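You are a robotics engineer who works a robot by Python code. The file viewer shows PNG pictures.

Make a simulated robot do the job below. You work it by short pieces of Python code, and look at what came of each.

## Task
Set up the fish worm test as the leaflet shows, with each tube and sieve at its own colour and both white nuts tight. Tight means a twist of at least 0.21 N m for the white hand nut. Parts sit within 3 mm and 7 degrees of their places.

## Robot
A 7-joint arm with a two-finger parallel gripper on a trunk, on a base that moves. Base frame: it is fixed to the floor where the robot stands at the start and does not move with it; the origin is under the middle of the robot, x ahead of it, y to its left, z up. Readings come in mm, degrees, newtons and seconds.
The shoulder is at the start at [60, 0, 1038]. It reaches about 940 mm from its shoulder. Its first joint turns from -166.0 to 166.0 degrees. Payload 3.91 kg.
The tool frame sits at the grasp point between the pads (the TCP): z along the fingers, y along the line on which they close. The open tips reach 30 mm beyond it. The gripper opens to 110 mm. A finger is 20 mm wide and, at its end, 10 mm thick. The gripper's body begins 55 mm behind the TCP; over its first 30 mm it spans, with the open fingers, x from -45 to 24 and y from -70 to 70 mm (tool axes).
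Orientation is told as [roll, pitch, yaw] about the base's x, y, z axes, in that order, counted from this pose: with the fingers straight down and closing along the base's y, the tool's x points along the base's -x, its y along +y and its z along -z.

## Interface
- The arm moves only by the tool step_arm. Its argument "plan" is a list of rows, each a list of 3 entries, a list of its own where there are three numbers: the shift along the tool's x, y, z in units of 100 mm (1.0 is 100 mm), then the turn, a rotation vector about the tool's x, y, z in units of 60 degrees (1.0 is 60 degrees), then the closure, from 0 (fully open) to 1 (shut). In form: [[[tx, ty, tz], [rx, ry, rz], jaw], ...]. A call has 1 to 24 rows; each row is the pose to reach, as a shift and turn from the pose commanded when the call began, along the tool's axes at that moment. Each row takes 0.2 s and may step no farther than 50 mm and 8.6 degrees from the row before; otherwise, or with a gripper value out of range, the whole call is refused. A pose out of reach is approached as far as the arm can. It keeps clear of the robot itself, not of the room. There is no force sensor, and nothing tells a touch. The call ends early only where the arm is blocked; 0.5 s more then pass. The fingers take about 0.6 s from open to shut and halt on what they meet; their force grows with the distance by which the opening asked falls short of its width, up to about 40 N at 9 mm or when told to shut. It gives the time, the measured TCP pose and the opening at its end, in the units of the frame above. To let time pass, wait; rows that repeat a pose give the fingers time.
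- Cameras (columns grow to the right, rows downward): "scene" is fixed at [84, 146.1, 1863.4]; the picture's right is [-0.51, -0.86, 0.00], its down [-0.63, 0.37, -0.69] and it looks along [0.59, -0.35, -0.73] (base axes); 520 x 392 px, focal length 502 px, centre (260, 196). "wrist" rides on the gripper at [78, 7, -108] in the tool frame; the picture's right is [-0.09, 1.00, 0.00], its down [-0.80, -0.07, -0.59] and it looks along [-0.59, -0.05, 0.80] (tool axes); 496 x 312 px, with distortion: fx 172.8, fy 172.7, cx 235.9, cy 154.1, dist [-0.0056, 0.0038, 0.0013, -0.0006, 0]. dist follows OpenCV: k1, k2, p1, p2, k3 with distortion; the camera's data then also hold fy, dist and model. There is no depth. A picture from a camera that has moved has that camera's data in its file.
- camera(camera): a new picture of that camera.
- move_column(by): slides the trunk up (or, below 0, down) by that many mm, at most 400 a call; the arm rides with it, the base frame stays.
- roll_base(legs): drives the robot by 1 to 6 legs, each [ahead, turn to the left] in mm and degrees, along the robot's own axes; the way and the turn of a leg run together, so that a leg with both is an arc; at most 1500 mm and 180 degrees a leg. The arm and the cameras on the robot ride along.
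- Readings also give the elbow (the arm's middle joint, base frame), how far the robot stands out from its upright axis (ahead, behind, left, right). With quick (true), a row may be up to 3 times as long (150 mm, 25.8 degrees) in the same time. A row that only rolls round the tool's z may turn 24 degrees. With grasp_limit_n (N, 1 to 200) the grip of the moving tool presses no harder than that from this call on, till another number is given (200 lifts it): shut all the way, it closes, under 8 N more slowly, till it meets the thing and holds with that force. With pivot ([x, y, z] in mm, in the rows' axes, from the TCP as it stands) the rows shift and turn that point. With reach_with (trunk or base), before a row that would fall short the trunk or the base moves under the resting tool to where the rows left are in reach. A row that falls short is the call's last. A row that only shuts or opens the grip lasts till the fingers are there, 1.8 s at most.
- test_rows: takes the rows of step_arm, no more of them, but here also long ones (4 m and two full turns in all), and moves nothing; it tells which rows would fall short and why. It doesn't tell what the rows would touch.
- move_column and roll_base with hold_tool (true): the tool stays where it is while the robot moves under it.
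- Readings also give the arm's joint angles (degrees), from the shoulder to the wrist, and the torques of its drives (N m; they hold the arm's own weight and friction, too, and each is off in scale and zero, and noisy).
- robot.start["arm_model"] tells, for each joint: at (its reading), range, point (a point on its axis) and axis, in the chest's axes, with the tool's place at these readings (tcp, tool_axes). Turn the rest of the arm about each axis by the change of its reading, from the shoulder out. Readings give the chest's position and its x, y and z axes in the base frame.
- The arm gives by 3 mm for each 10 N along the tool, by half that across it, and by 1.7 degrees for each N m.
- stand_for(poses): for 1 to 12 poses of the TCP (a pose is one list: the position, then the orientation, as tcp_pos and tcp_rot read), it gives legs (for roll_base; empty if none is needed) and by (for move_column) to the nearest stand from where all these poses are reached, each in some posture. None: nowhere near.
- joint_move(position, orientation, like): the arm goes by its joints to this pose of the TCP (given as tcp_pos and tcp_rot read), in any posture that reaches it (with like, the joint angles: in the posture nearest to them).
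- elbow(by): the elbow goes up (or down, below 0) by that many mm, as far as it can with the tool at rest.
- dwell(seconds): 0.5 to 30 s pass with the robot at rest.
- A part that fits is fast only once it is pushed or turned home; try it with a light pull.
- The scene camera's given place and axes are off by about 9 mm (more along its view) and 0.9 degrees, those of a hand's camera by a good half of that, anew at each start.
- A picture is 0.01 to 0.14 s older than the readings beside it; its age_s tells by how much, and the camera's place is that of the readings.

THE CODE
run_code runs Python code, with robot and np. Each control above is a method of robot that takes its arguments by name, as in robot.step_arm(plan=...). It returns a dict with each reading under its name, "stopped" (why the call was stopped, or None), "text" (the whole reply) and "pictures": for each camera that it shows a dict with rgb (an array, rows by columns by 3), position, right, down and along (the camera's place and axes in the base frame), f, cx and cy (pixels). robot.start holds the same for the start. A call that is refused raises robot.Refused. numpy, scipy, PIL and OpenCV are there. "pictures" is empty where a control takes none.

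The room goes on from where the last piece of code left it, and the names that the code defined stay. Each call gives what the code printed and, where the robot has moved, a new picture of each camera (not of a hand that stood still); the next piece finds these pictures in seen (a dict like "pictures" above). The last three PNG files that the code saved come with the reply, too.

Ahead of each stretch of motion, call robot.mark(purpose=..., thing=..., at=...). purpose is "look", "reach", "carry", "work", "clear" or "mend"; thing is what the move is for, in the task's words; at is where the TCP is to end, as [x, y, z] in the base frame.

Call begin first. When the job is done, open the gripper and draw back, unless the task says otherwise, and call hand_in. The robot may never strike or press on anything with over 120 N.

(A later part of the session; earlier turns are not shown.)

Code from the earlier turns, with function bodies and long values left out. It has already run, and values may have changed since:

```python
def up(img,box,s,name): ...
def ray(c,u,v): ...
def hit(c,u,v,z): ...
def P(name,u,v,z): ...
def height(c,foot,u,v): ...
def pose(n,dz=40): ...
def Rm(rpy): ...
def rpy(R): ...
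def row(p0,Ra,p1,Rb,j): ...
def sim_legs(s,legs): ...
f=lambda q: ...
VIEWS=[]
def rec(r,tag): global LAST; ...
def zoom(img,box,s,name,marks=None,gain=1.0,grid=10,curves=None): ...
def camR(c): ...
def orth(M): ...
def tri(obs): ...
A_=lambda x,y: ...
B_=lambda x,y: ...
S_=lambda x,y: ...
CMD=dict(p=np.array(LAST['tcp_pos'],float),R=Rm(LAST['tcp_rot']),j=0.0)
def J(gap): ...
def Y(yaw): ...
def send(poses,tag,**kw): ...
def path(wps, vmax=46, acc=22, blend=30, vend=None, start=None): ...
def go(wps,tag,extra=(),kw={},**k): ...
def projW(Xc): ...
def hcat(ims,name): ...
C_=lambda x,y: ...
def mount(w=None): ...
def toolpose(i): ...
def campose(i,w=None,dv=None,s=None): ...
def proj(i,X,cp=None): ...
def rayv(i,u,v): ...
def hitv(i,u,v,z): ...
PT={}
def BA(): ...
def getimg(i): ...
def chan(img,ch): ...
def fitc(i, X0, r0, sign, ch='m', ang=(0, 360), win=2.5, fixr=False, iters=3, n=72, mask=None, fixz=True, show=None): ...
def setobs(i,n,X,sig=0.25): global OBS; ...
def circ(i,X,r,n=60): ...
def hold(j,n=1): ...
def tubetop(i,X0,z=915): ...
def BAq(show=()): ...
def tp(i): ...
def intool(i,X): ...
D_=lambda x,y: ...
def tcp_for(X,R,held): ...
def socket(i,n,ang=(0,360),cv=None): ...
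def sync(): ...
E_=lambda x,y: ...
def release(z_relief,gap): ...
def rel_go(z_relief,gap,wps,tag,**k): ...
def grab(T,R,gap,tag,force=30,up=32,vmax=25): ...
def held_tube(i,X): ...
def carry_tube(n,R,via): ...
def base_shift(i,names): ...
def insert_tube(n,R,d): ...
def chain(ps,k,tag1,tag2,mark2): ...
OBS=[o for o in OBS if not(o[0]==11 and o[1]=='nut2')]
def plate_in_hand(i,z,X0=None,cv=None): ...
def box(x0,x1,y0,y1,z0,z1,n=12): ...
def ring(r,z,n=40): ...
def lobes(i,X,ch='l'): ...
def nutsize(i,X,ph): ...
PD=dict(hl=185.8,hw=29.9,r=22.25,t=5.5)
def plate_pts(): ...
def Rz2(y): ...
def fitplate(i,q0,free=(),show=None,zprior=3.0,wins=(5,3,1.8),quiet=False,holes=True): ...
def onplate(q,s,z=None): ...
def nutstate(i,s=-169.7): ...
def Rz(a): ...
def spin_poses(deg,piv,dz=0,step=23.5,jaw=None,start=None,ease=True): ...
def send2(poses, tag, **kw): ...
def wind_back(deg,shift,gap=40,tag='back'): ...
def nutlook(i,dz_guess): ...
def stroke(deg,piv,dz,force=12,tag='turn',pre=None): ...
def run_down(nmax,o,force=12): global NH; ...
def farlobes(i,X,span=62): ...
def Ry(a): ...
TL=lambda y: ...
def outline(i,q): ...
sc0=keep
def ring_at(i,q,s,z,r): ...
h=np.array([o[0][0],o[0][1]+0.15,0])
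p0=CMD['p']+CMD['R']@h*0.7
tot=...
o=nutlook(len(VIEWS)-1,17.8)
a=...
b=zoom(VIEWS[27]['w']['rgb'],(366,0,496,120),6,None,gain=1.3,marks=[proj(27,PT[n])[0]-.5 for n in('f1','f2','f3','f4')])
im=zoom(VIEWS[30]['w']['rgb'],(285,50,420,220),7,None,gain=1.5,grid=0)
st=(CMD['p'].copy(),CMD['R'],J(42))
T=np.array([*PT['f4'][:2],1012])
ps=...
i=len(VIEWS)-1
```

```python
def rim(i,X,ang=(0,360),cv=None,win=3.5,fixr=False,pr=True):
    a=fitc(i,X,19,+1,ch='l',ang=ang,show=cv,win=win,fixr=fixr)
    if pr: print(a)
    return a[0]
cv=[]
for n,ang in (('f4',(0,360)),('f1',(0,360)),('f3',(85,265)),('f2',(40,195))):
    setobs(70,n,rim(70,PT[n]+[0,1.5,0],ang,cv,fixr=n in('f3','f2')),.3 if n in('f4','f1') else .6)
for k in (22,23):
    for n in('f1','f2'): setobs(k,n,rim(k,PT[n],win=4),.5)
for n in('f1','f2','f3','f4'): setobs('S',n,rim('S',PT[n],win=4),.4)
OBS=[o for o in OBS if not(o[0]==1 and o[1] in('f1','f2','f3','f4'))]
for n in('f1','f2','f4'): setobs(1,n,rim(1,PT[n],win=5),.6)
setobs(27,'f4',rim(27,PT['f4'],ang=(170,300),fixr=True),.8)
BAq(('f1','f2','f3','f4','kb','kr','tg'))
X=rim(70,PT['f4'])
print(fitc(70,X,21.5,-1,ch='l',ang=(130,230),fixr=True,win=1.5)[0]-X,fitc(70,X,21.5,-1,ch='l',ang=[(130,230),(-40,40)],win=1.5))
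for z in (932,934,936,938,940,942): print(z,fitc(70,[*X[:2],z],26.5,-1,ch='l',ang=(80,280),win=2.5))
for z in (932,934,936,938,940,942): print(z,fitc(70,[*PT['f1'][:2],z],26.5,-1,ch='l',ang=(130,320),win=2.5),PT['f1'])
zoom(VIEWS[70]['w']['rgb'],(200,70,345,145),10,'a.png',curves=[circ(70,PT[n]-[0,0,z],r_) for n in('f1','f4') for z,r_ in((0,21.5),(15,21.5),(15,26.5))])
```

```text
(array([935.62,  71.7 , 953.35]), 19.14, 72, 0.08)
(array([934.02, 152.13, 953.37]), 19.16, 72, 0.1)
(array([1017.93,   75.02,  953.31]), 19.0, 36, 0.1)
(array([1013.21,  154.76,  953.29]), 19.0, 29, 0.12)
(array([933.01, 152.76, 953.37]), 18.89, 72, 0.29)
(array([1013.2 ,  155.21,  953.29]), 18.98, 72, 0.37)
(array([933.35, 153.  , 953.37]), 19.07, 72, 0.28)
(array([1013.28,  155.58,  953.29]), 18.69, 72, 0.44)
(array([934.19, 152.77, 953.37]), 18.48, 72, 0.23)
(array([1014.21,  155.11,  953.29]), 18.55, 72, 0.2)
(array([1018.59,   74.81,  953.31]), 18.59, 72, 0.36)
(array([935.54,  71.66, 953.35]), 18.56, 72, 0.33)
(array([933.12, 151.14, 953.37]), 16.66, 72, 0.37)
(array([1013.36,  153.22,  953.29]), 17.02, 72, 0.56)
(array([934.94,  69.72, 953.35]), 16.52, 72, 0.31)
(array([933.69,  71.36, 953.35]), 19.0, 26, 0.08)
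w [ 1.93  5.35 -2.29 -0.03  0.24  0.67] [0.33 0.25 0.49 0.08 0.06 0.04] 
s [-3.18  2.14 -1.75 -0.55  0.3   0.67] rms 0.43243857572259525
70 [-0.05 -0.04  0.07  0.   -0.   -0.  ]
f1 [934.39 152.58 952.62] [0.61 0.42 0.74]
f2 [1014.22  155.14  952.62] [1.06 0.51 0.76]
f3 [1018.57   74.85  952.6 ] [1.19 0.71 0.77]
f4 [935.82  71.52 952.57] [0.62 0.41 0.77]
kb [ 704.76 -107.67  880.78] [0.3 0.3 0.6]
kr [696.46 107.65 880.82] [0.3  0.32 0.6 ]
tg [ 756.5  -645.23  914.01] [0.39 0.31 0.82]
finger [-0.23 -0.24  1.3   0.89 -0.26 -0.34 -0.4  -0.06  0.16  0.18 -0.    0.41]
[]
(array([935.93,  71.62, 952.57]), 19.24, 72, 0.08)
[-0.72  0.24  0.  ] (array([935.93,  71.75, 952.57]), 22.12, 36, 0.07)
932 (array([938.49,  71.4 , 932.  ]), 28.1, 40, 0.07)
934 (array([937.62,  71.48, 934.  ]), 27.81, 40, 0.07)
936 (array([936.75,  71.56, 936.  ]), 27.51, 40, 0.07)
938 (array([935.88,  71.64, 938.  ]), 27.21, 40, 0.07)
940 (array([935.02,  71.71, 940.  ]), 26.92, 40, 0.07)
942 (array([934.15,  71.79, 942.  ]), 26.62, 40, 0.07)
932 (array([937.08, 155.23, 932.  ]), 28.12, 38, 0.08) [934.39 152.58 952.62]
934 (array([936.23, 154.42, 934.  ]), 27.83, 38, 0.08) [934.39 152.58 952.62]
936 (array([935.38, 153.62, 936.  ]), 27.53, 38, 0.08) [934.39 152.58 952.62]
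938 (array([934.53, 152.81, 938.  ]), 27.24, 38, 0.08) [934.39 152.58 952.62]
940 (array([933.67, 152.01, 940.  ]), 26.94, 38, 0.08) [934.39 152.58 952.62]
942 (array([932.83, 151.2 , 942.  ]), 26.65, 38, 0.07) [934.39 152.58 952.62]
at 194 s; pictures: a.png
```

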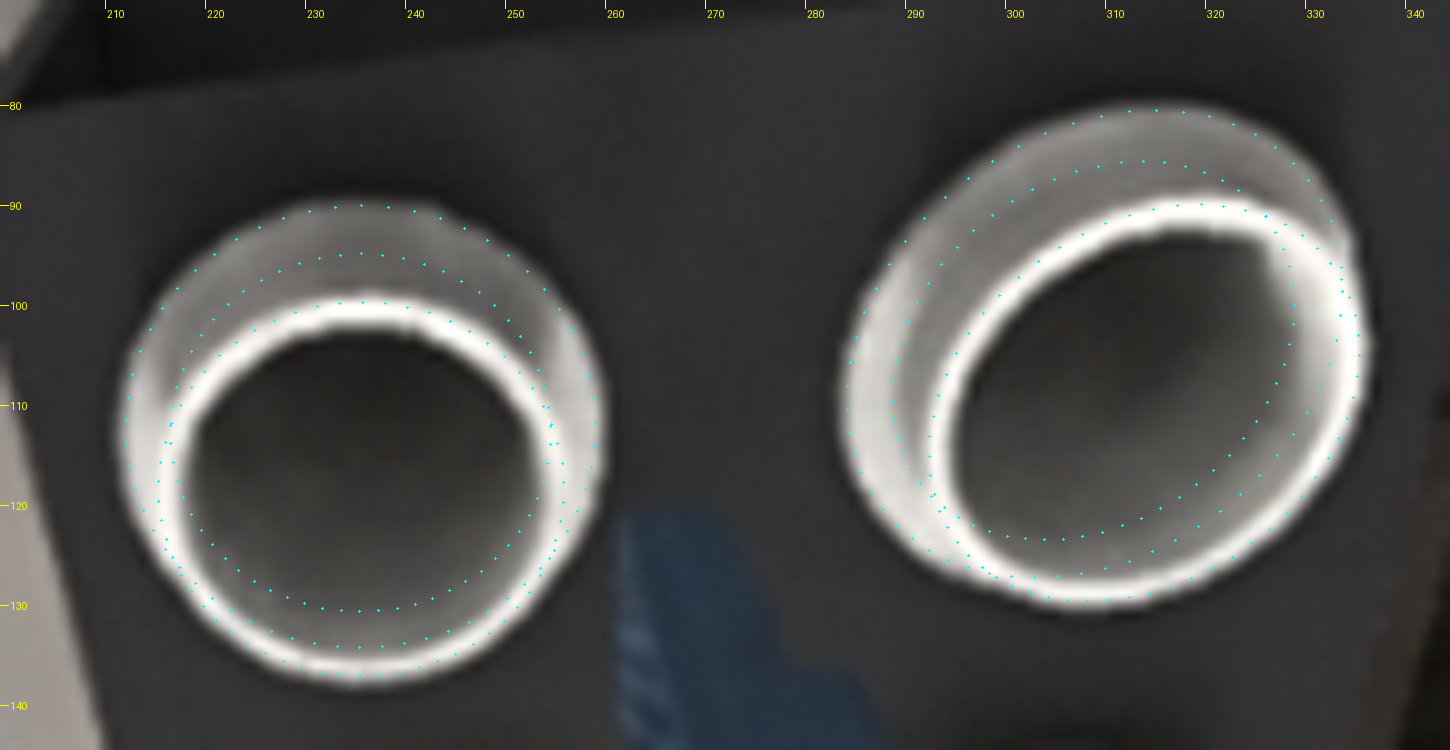

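```python
ZF=952.6
r=grab([X[0],X[1],973],Y(0),58,'grasp f4',force=15,up=20,vmax=16)
i=len(VIEWS)-1
Xh=rim(i,X);print(intool(i,Xh),tp(i)[0])
zoom(VIEWS[i]['w']['rgb'],(170,90,290,190),9,'a.png',curves=[circ(i,Xh,19.2)])
```

```text
71 grasp f4 t 196.8 [935.6, 73.4, 973.0] [0.0, 0.1, 0.2] gap 43.3 stop None
   err [-0.33  1.78  0.  ] rot [-0.   0.1  0.2] tq [-1.21, -33.13, -2.65, -5.7, -0.22, -0.05, 0.09] q [-37.1, 47.6, -24.4, 85.9, 23.2, 51.7, 8.7] trunk [-582.0, 28.0]
(array([937.27,  72.72, 952.57]), 19.43, 72, 0.13)
[-1.35 -0.33 20.1 ] [935.98  73.04 972.67]
at 197 s; pictures: scene, wrist, a.png
```

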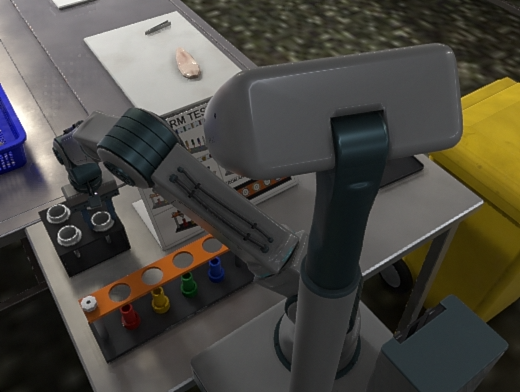

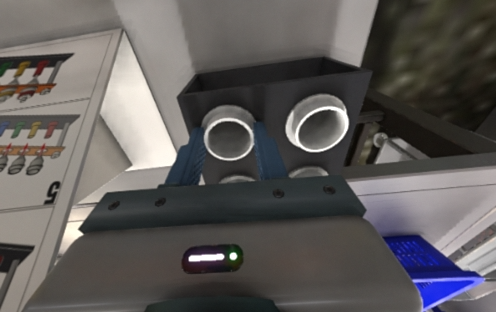

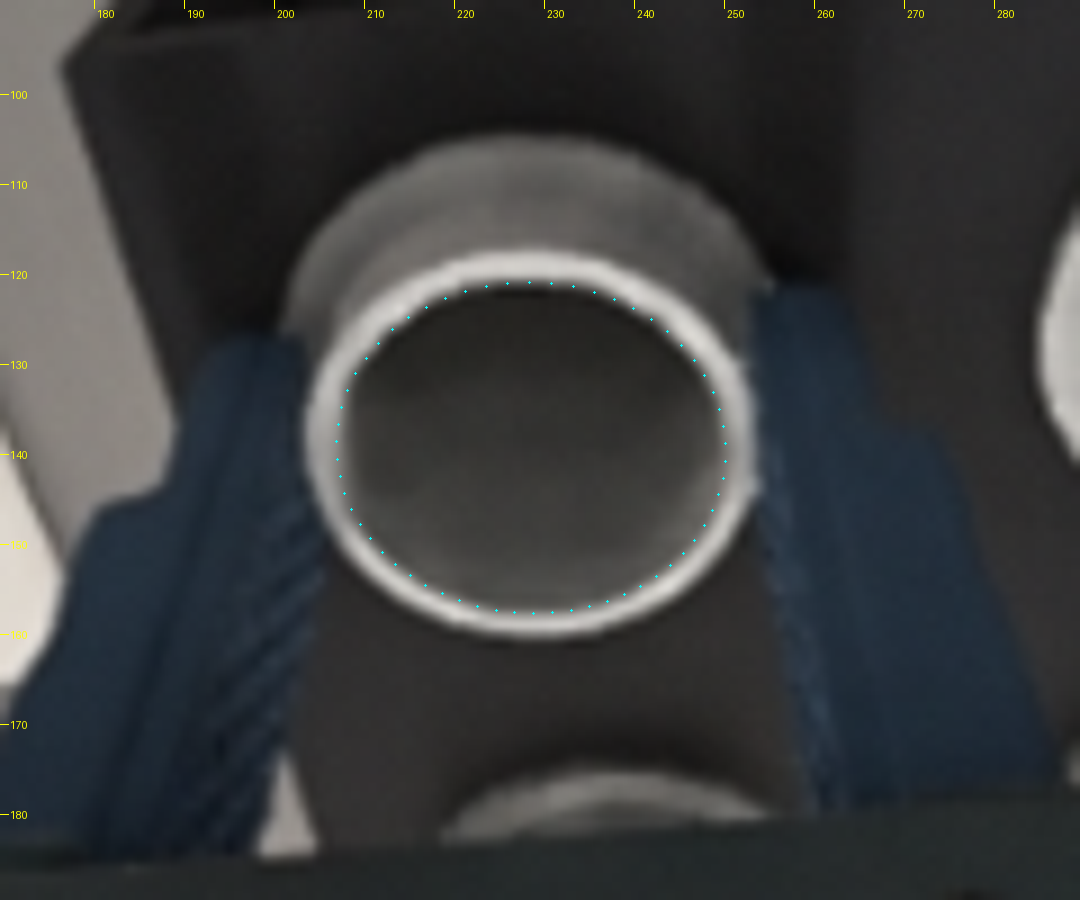

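```python
QP=np.array([699.9,0.3,986.3,2.25])
SPOS={'red':108,'yellow':36,'green':-36,'blue':-108}
def carry_funnel(col,yaw=2):
    sync();p_=CMD['p'].copy();R=Y(yaw)
    hole=onplate(QP,SPOS[col]);T=tcp_for(hole+[0,0,27],R,HF)
    robot.mark(purpose='carry',thing='funnel',at=(T-[0,0,27]).tolist())
    top=np.array([T[0],T[1],1135])
    ps=path([(p_+[0,0,118],),(top+[45,10,-2],R),(top+[0,0,-8],R),(T,R)],blend=22,acc=14,vend=7)
    t=robot.test_rows(plan=[row(CMD['p'],CMD['R'],*q) for q in ps]);print(len(ps),t['text'])
    assert 'every row' in t['text']
    send(ps,'hover '+col);i=len(VIEWS)-1
    cv=[];q=fitplate(i,QP,show=cv,wins=(6,3,1.8));p_,Rt=tp(i)
    print('hole',onplate(q,SPOS[col]),'funnel',p_+Rt@HF,rpy(Rt))
    zoom(VIEWS[i]['w']['rgb'],(130,70,330,190),7,'a.png',curves=cv)
    return q
HF=np.array([-1.2,-0.3,34.7])
q=carry_funnel('blue')
sc=robot.camera(camera='scene')['pictures']['scene']['rgb']
zoom(sc,(170,190,270,290),10,'b.png',gain=1.3)
```

```text
15 every row is in reach
72 hover blue t 200.3 [702.2, -105.8, 1047.8] [0.0, -0.1, 1.8] gap 43.3 stop None
   err [-0.73  1.56 -0.2 ] rot [ 0.  -0.1 -0.2] tq [-1.09, -12.65, -0.34, -5.93, -0.16, 0.08, 0.09] q [-41.7, 5.2, -33.7, 139.6, 5.0, 36.1, 6.1] trunk [-582.0, 28.0]
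72 plate [701.3    2.31 985.27   2.16] sd [0.07 0.1  0.14 0.03] ex [0. 0. 0.] n 320 med 0.37
hole [ 705.36 -105.62  985.27] funnel [ 704.13 -106.29 1013.39] [-0.01 -0.06  1.75]
at 200 s; pictures: scene, wrist, a.png, b.png
```

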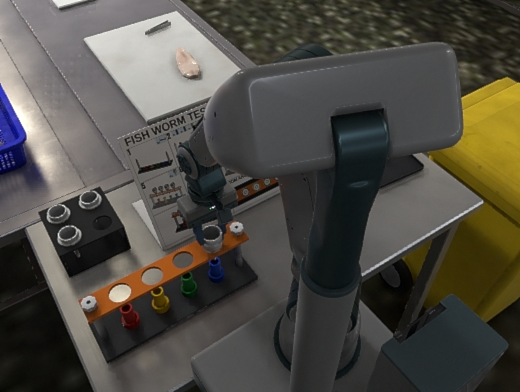

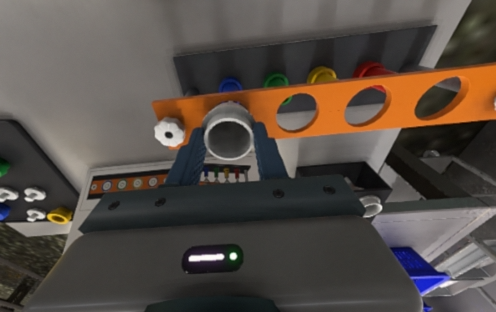

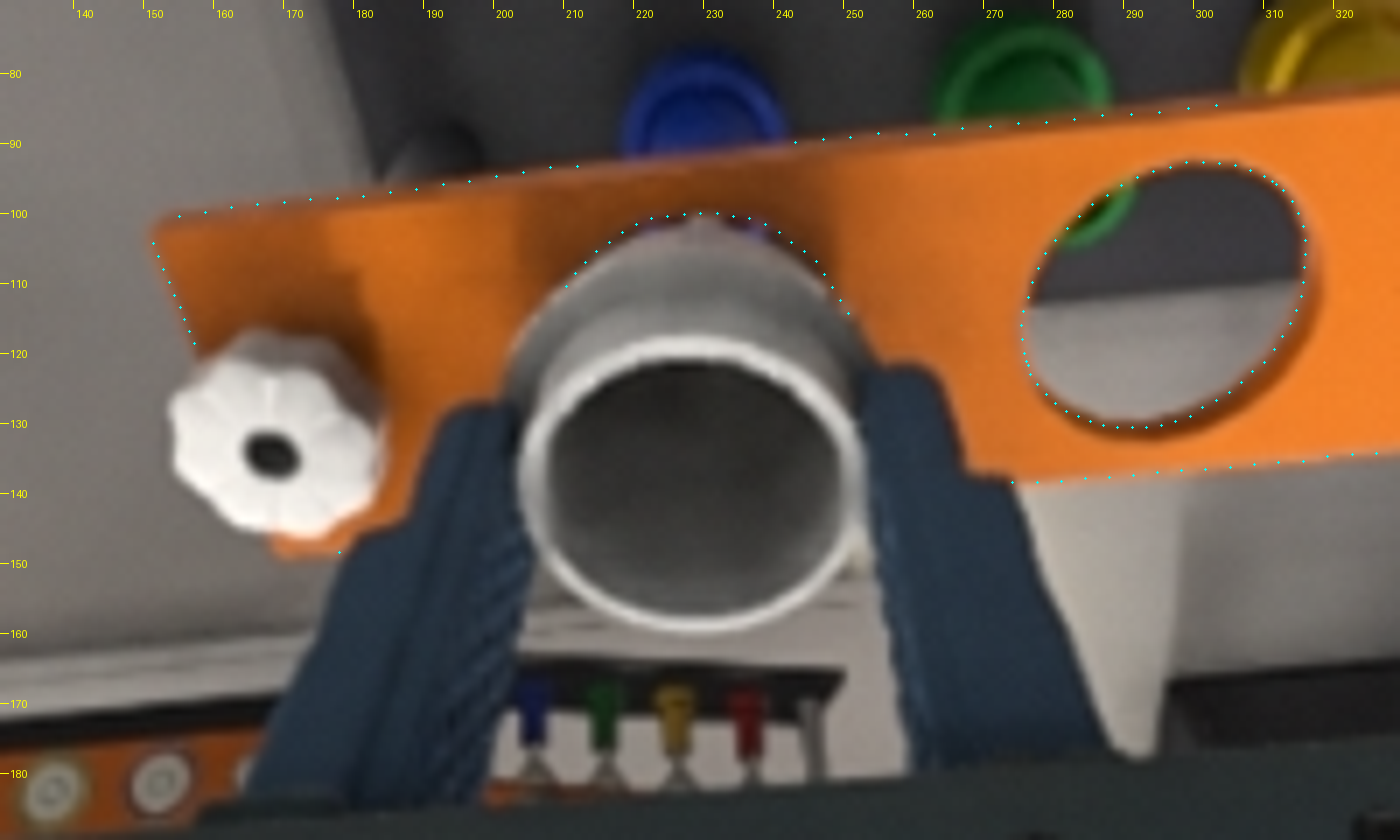

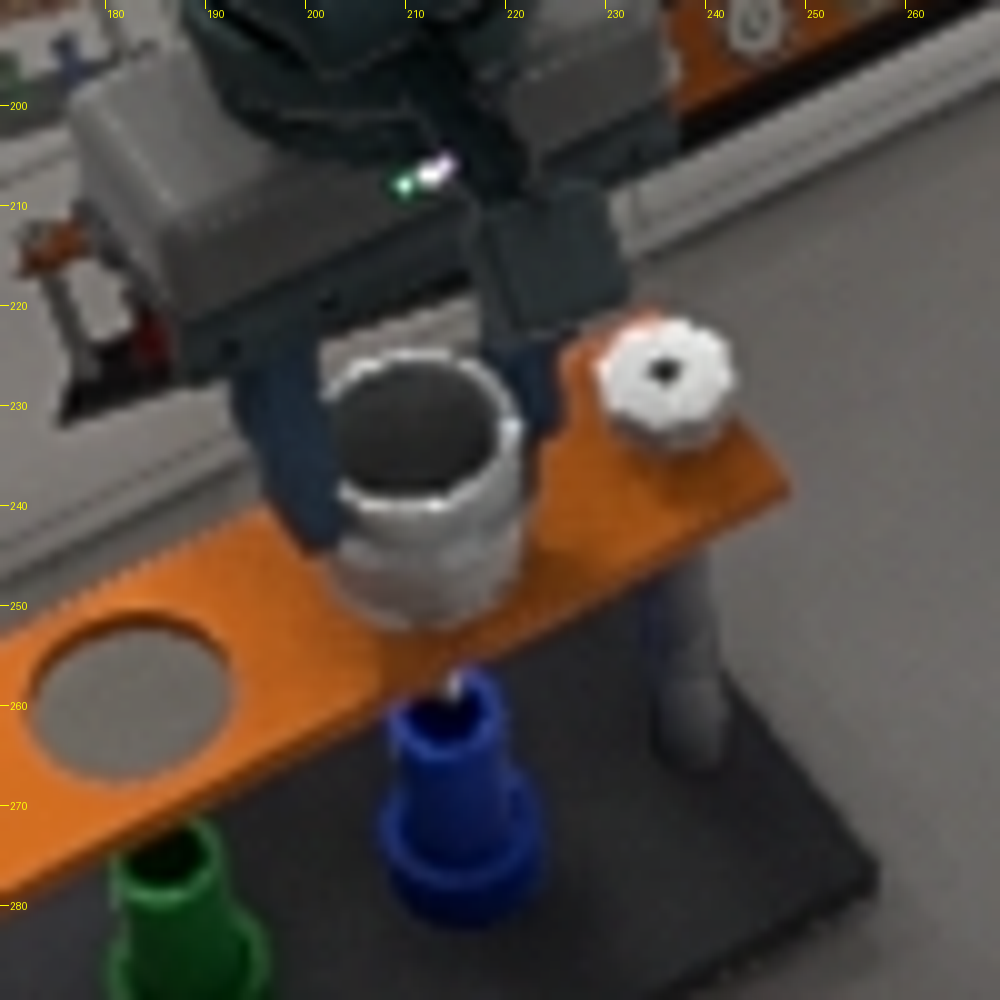

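```python
def seat(Xt,R,held,tag,over=1.0,vmax=8):
    sync();T=tcp_for(np.array(Xt)-[0,0,over],R,held);d=CMD['p'][2]-T[2]
    r=go([(T+[0,0,d-3],R),(T,R)],tag,vmax=vmax,acc=4.5,blend=2.5)
    return len(VIEWS)-1
def seat_funnel(col,q,yaw=2):
    i=seat(onplate(q,SPOS[col]),Y(yaw),HF,'seat funnel')
    q2=fitplate(i,q);p_,Rt=tp(i);print('flange above plate',(p_+Rt@HF)-onplate(q2,SPOS[col]));return i,q2
i,q2=seat_funnel('blue',q)
sc=robot.camera(camera='scene')['pictures']['scene']['rgb']
zoom(sc,(170,190,270,290),10,'b.png',gain=1.3)
```

```text
73 seat funnel t 201.7 [704.0, -106.5, 1022.3] [0.1, -0.4, 2.3] gap 43.3 stop None
   err [-0.15 -1.14  3.33] rot [ 0.11 -0.4   0.3 ] tq [-1.45, -9.3, -0.23, -2.44, -0.02, 0.1, 0.08] q [-43.0, 10.2, -36.0, 140.8, 11.6, 31.2, -1.0] trunk [-582.0, 28.0]
73 plate [700.27   1.23 986.53   2.3 ] sd [0.06 0.06 0.1  0.03] ex [0. 0. 0.] n 267 med 0.33
flange above plate [ 1.22 -0.28  1.01]
at 202 s; pictures: scene, wrist, b.png
```

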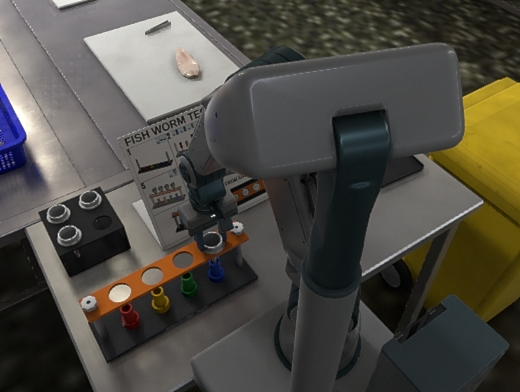

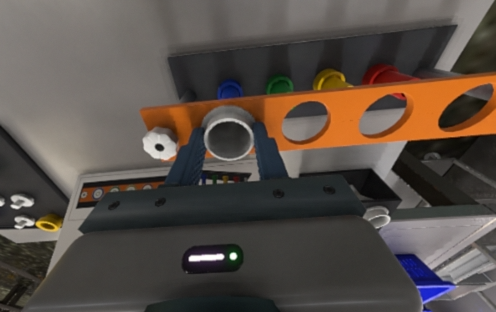

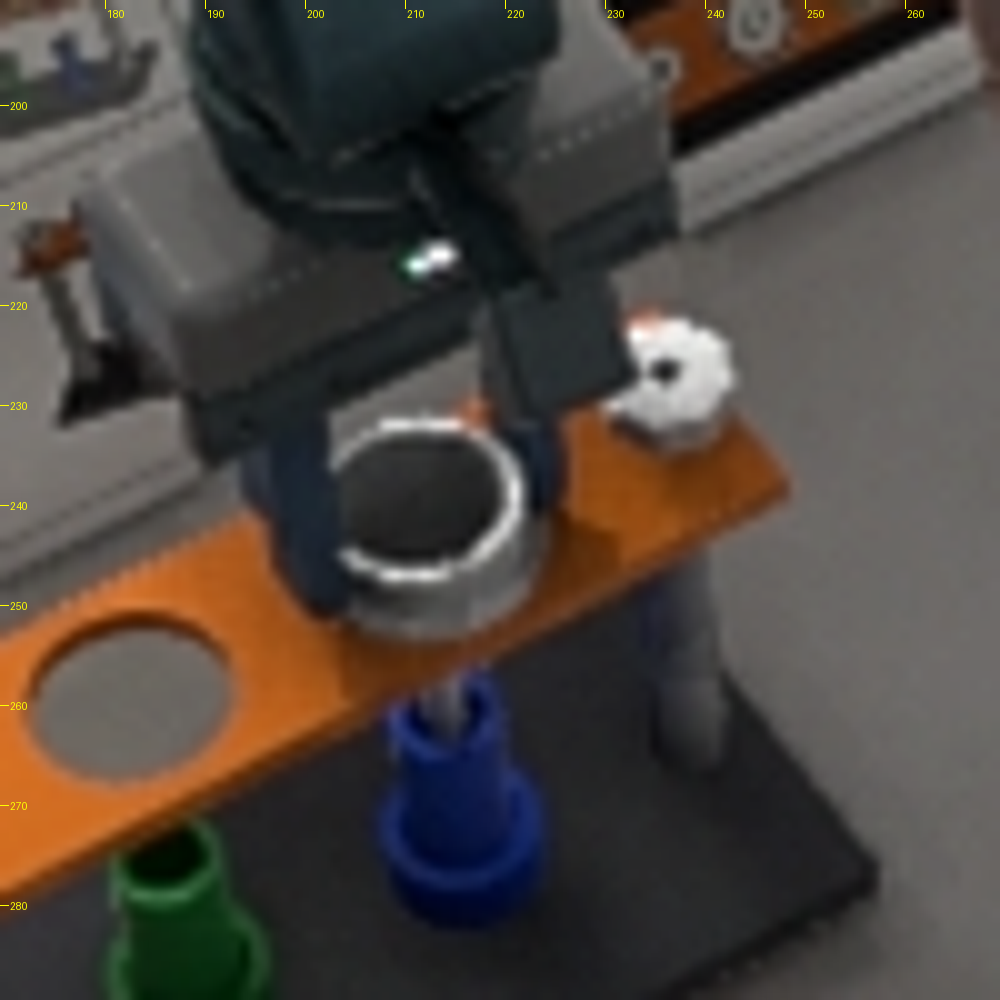

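```python
def next_funnel(n,yaw=0):
    p_=tp(len(VIEWS)-1)[0]
    off=p_-CMD['p'];off[2]=0
    rl=release(CMD['p'][2]+2.2,57)
    T=np.array([*PT[n][:2],1005])-off
    robot.mark(purpose='reach',thing='funnel',at=[float(T[0]),float(T[1]),973])
    ps=rl+path([(rl[-1][0]+[0,0,36],),(T+[-60,-25,45],Y(yaw)),(T,Y(yaw))],start=rl[-1],blend=22,vend=8)
    send(ps,'hover '+n);i=len(VIEWS)-1
    X=rim(i,PT[n],win=5);X=rim(i,X);print(X-PT[n]);return X
X=next_funnel('f1')
```

```text
74 hover f1 t 205.0 [933.1, 152.0, 1008.1] [0.0, -0.1, 0.0] gap 57.2 stop None
   err [-0.99 -1.97  3.1 ] rot [ 0.  -0.1  0. ] tq [-0.81, -34.79, -2.68, -7.18, -0.17, 0.03, 0.06] q [-42.4, 49.4, -24.4, 75.4, 21.4, 59.6, 18.4] trunk [-582.0, 28.0]
(array([934.66, 152.94, 952.62]), 19.23, 72, 0.09)
(array([934.66, 152.94, 952.62]), 19.23, 72, 0.09)
[0.26 0.37 0.  ]
at 205 s; pictures: scene, wrist
```

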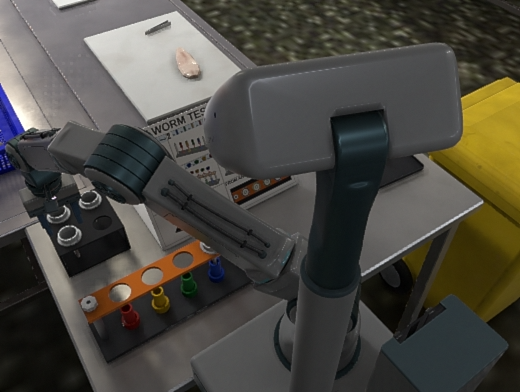

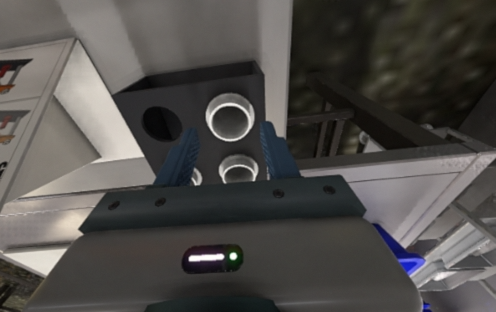

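```python
def grab_funnel(X,yaw=0):
    global HF
    r=grab([X[0],X[1],973],Y(yaw),57,'grasp funnel',force=15,up=20,vmax=16)
    i=len(VIEWS)-1;Xh=rim(i,X);h=intool(i,Xh);print('in hand',h)
    assert 42<r['finger_gap']<45 and not r['stopped']
    HF=h+[0.1,0,14.6]
grab_funnel(X)
q=carry_funnel('green')
```

```text
75 grasp funnel t 207.6 [932.7, 153.0, 971.7] [0.0, -0.1, 0.1] gap 43.3 stop None
   err [-1.96  0.06 -1.3 ] rot [ 0.  -0.1  0.1] tq [-0.73, -34.19, -2.43, -7.12, -0.07, 0.05, 0.07] q [-42.7, 52.3, -24.7, 76.2, 23.3, 56.4, 17.3] trunk [-582.0, 28.0]
(array([934.06, 153.65, 952.62]), 19.28, 72, 0.09)
in hand [-1.23 -0.22 19.8 ]
15 every row is in reach
76 hover green t 211.0 [699.2, -34.6, 1045.2] [0.2, -0.2, 2.3] gap 43.3 stop None
   err [-0.98  0.89 -2.5 ] rot [ 0.21 -0.19  0.3 ] tq [-0.62, -14.32, -0.52, -5.63, -0.08, -0.02, 0.03] q [-51.3, 8.4, -31.2, 136.4, 7.6, 36.4, 15.7] trunk [-582.0, 28.0]
76 plate [700.59   1.04 986.72   2.27] sd [0.06 0.07 0.1  0.02] ex [0. 0. 0.] n 283 med 0.32
hole [702.02 -34.93 986.72] funnel [ 700.3   -34.17 1010.97] [ 0.13 -0.11  2.33]
at 211 s; pictures: scene, wrist, a.png
```

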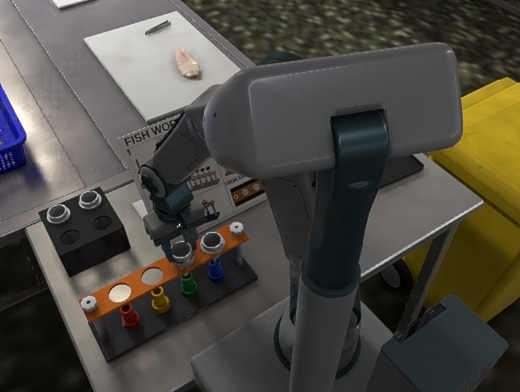

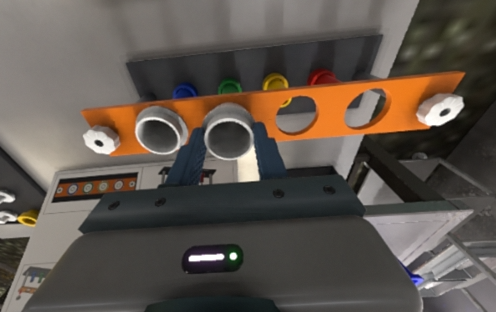

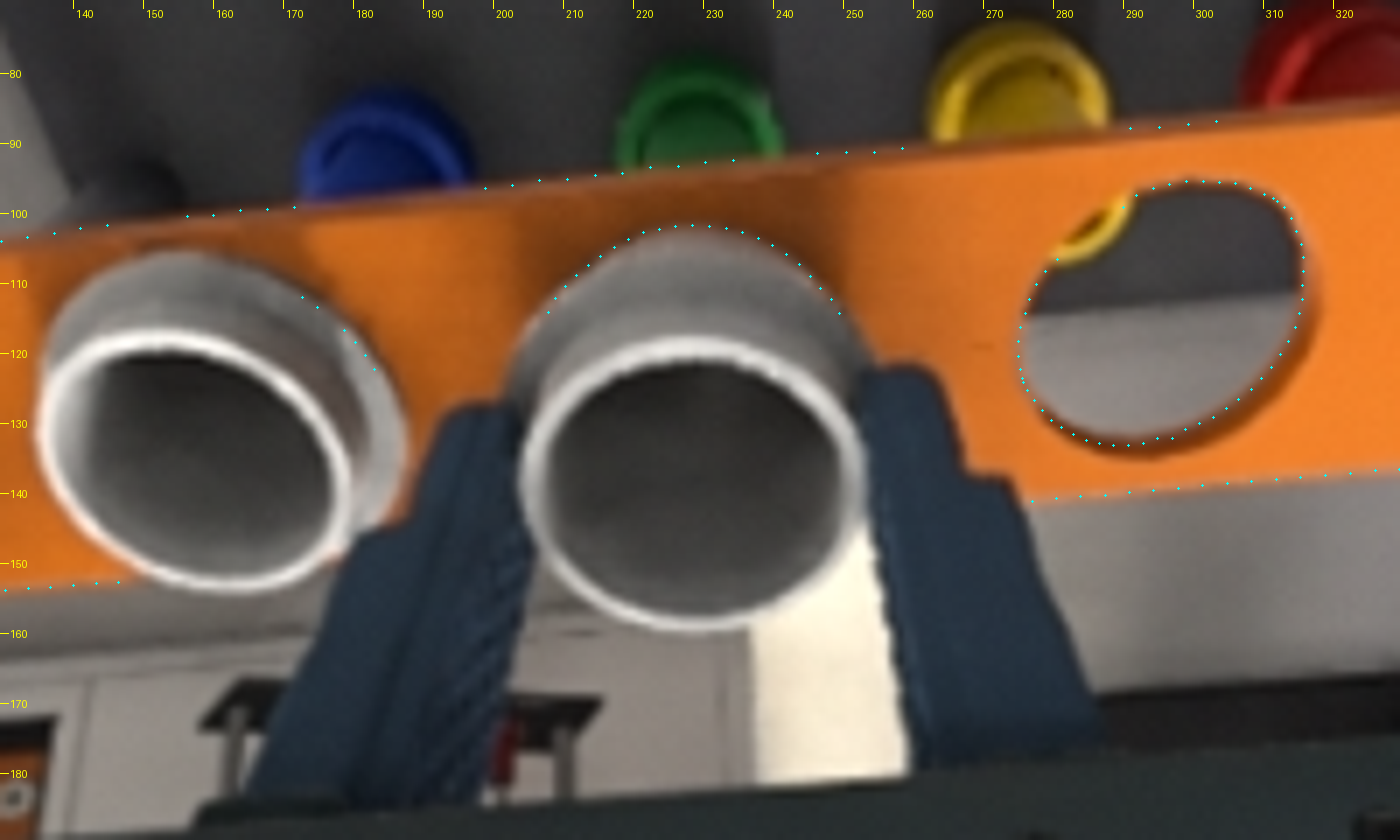

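```python
PD['t']=6.3
q=fitplate(len(VIEWS)-1,q)
i,q2=seat_funnel('green',q)
```

```text
76 plate [700.67   1.17 986.81   2.28] sd [0.06 0.07 0.1  0.02] ex [0. 0. 0.] n 281 med 0.29
77 seat funnel t 212.3 [701.0, -36.2, 1022.1] [0.2, -0.1, 1.8] gap 43.3 stop None
   err [ 0.03 -1.58  1.9 ] rot [ 0.2  -0.09 -0.2 ] tq [0.42, -11.16, -1.82, -5.08, -0.55, -0.49, 0.09] q [-48.8, 12.2, -29.8, 137.2, 11.9, 32.8, 11.5] trunk [-582.0, 28.0]
77 plate [700.51   0.52 986.4    2.37] sd [0.06 0.06 0.08 0.02] ex [0. 0. 0.] n 251 med 0.22
flange above plate [ 0.38 -0.46  2.4 ]
at 212 s; pictures: scene, wrist
```

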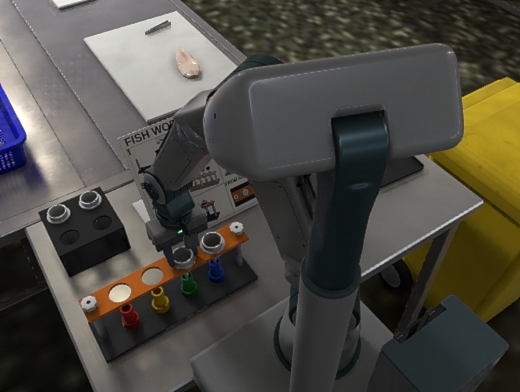

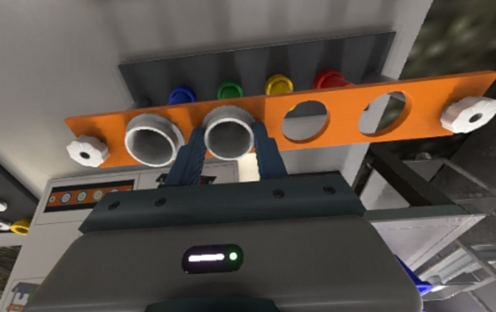

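```python
for z in (1001,1002,1003,1004):
    print(z,rim(77,onplate(q2,-108,z),pr=False)-onplate(q2,-108,z),rim(77,onplate(q2,-36,z),pr=False)-onplate(q2,-36,z))
X=next_funnel('f3')
sc=robot.camera(camera='scene')['pictures']['scene']['rgb']
zoom(sc,(130,200,270,310),9,'b.png',gain=1.3)
```

```text
1001 [ 1.27 -1.63  0.  ] [ 2.05 -0.55  0.  ]
1002 [ 0.63 -1.01  0.  ] [ 1.42 -0.49  0.  ]
1003 [-0.02 -0.39  0.  ] [ 0.79 -0.42  0.  ]
1004 [-0.66  0.23  0.  ] [ 0.16 -0.35  0.  ]
78 hover f3 t 215.5 [1021.9, 73.0, 1005.2] [0.0, 0.1, -0.3] gap 57.5 stop None
   err [ 3.6  -3.11  0.2 ] rot [ 0.   0.1 -0.3] tq [-1.01, -38.02, -2.41, -7.03, 0.0, -0.04, -0.01] q [-30.5, 56.8, -25.8, 61.2, 23.5, 66.9, 10.0] trunk [-582.0, 28.0]
(array([1019.67,   75.54,  952.6 ]), 19.3, 72, 0.08)
(array([1019.67,   75.54,  952.6 ]), 19.31, 72, 0.08)
[1.1  0.69 0.  ]
at 215 s; pictures: scene, wrist, b.png
```

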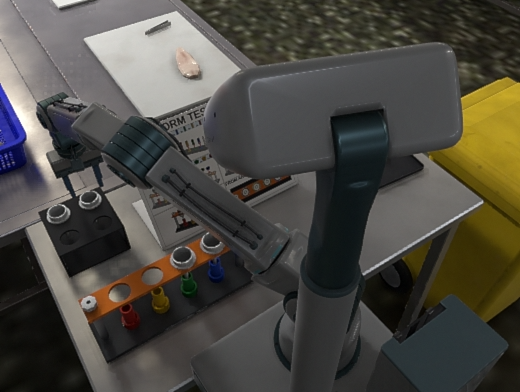

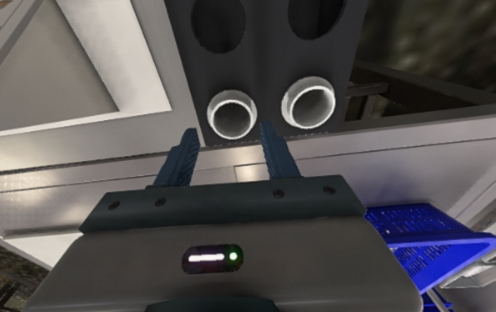

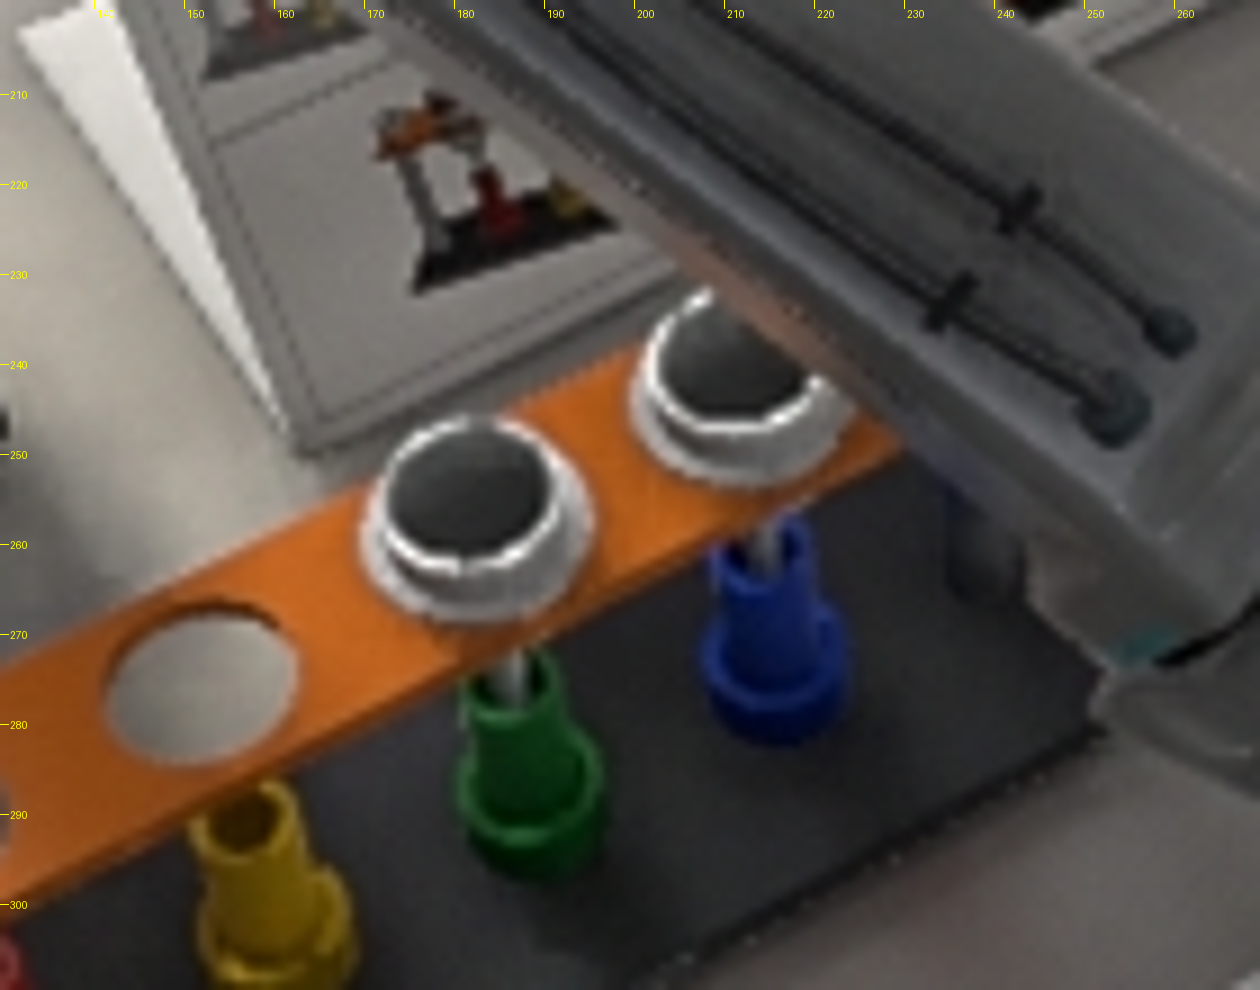

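```python
grab_funnel(X)
q=carry_funnel('yellow')
```

```text
79 grasp funnel t 218.2 [1019.5, 76.3, 971.5] [-0.2, -0.3, 0.2] gap 42.1 stop None
   err [-0.17  0.76 -1.5 ] rot [-0.2 -0.3  0.2] tq [-0.88, -38.8, -2.66, -7.34, -0.16, -0.03, 0.05] q [-31.0, 58.7, -24.9, 63.1, 23.6, 62.6, 9.6] trunk [-582.0, 28.0]
(array([1019.96,   76.06,  952.6 ]), 19.35, 72, 0.1)
in hand [-0.23 -0.23 19.36]
15 every row is in reach
80 hover yellow t 221.6 [699.0, 35.2, 1049.4] [0.2, 0.2, 1.8] gap 42.1 stop None
   err [ 0.65 -1.29  2.14] rot [ 0.19  0.21 -0.2 ] tq [-0.82, -17.42, -0.55, -5.57, -0.07, -0.05, 0.04] q [-57.8, 12.7, -28.3, 129.7, 9.8, 39.6, 24.4] trunk [-582.0, 28.0]
80 plate [700.66   0.97 986.31   2.31] sd [0.08 0.08 0.16 0.03] ex [0. 0. 0.] n 219 med 0.37
hole [699.21  36.95 986.31] funnel [ 699.4    36.22 1015.39] [0.18 0.2  1.8 ]
at 222 s; pictures: scene, wrist, a.png
```

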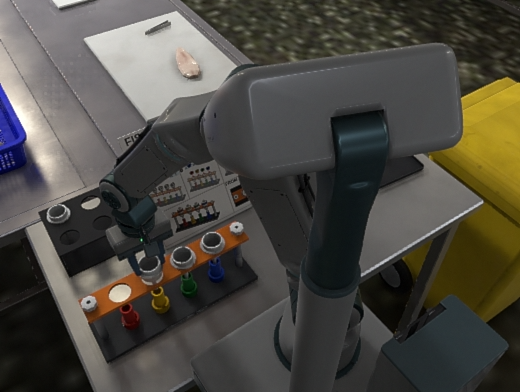

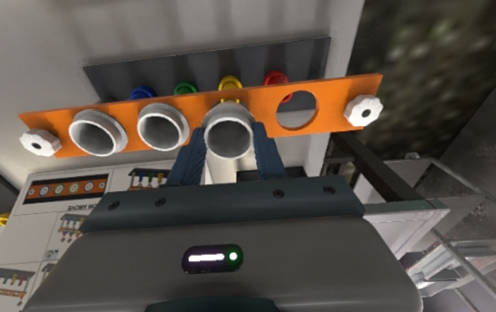

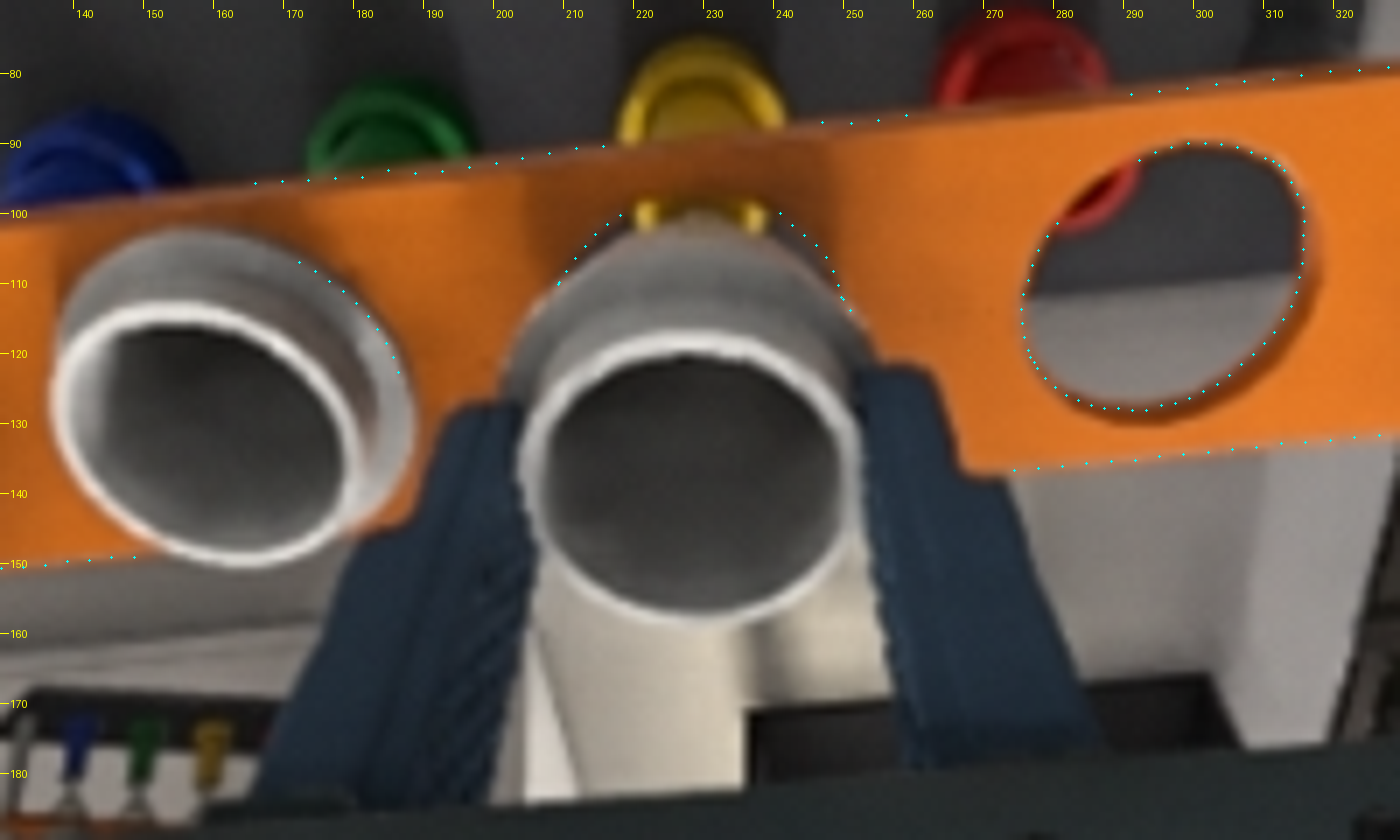

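```python
HF[2]+=1.0
i,q2=seat_funnel('yellow',q)
e=(tp(i)[0]+tp(i)[1]@HF)[2]-q2[2]
if e<2.5: X=next_funnel('f2')
```

```text
81 seat funnel t 223.1 [696.9, 37.6, 1021.9] [0.2, 0.1, 1.9] gap 42.1 stop None
   err [-2.17  0.43  1.63] rot [ 0.2   0.11 -0.1 ] tq [-0.41, -11.74, -0.4, -2.1, -0.01, 0.07, 0.0] q [-58.3, 16.4, -29.1, 131.2, 14.2, 35.2, 20.4] trunk [-582.0, 28.0]
81 plate [700.88   2.85 984.46   2.36] sd [0.08 0.09 0.12 0.03] ex [0. 0. 0.] n 201 med 0.41
flange above plate [-2.19 -1.02  3.3 ]
at 223 s; pictures: scene, wrist
```

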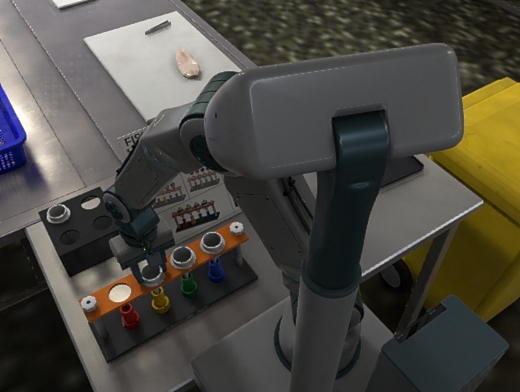

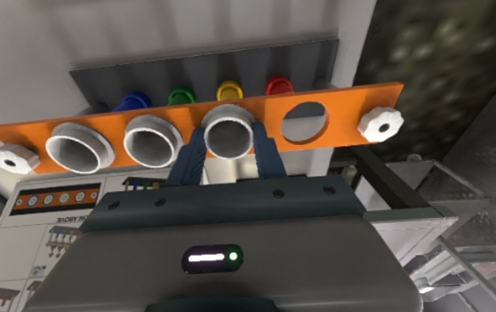

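```python
OPEN=[108]
def plate_pts():
    P_=[];N=[];K=[]
    for s in np.arange(-183,184,4.):
        for sg in(-1,1): P_.append([sg*PD['hw'],s]);N.append([sg,0]);K.append(0)
    for s in np.arange(-27,28,2.):
        for sg in(-1,1): P_.append([s,sg*PD['hl']]);N.append([0,sg]);K.append(1)
    for c in OPEN:
        for a in np.radians(np.arange(0,360,6)):
            e=np.array([np.cos(a),np.sin(a)]);P_.append(np.array([0,c])+PD['r']*e);N.append(-e);K.append(2)
    return np.array(P_,float),np.array(N,float),np.array(K)
cv=[];q2=fitplate(81,QP,show=cv)
for s in (-108,-36,36):
    a=fitc(81,onplate(q2,s,1003),19.3,+1,ch='l',win=3.5);print(s,a[0]-onplate(q2,s,1003),a[1:])
print(tp(81)[0],tp(77)[0],tp(73)[0])
zoom(VIEWS[81]['w']['rgb'],(40,70,340,190),5,'a.png',curves=cv)
sc=robot.camera(camera='scene')['pictures']['scene']['rgb']
zoom(sc,(100,210,240,330),9,'b.png',gain=1.3)
```

```text
81 plate [699.74   1.47 986.82   2.34] sd [0.08 0.08 0.14 0.02] ex [0. 0. 0.] n 163 med 0.23
-108 [ 0.22 -0.69  0.  ] (19.51, 72, 0.1)
-36 [ 0.86 -0.67  0.  ] (19.51, 72, 0.08)
36 [-0.69  0.26  0.  ] (19.46, 72, 0.1)
[ 697.14   37.91 1022.72] [ 701.24  -35.88 1023.19] [ 704.46 -106.75 1022.23]
at 223 s; pictures: a.png, b.png
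```

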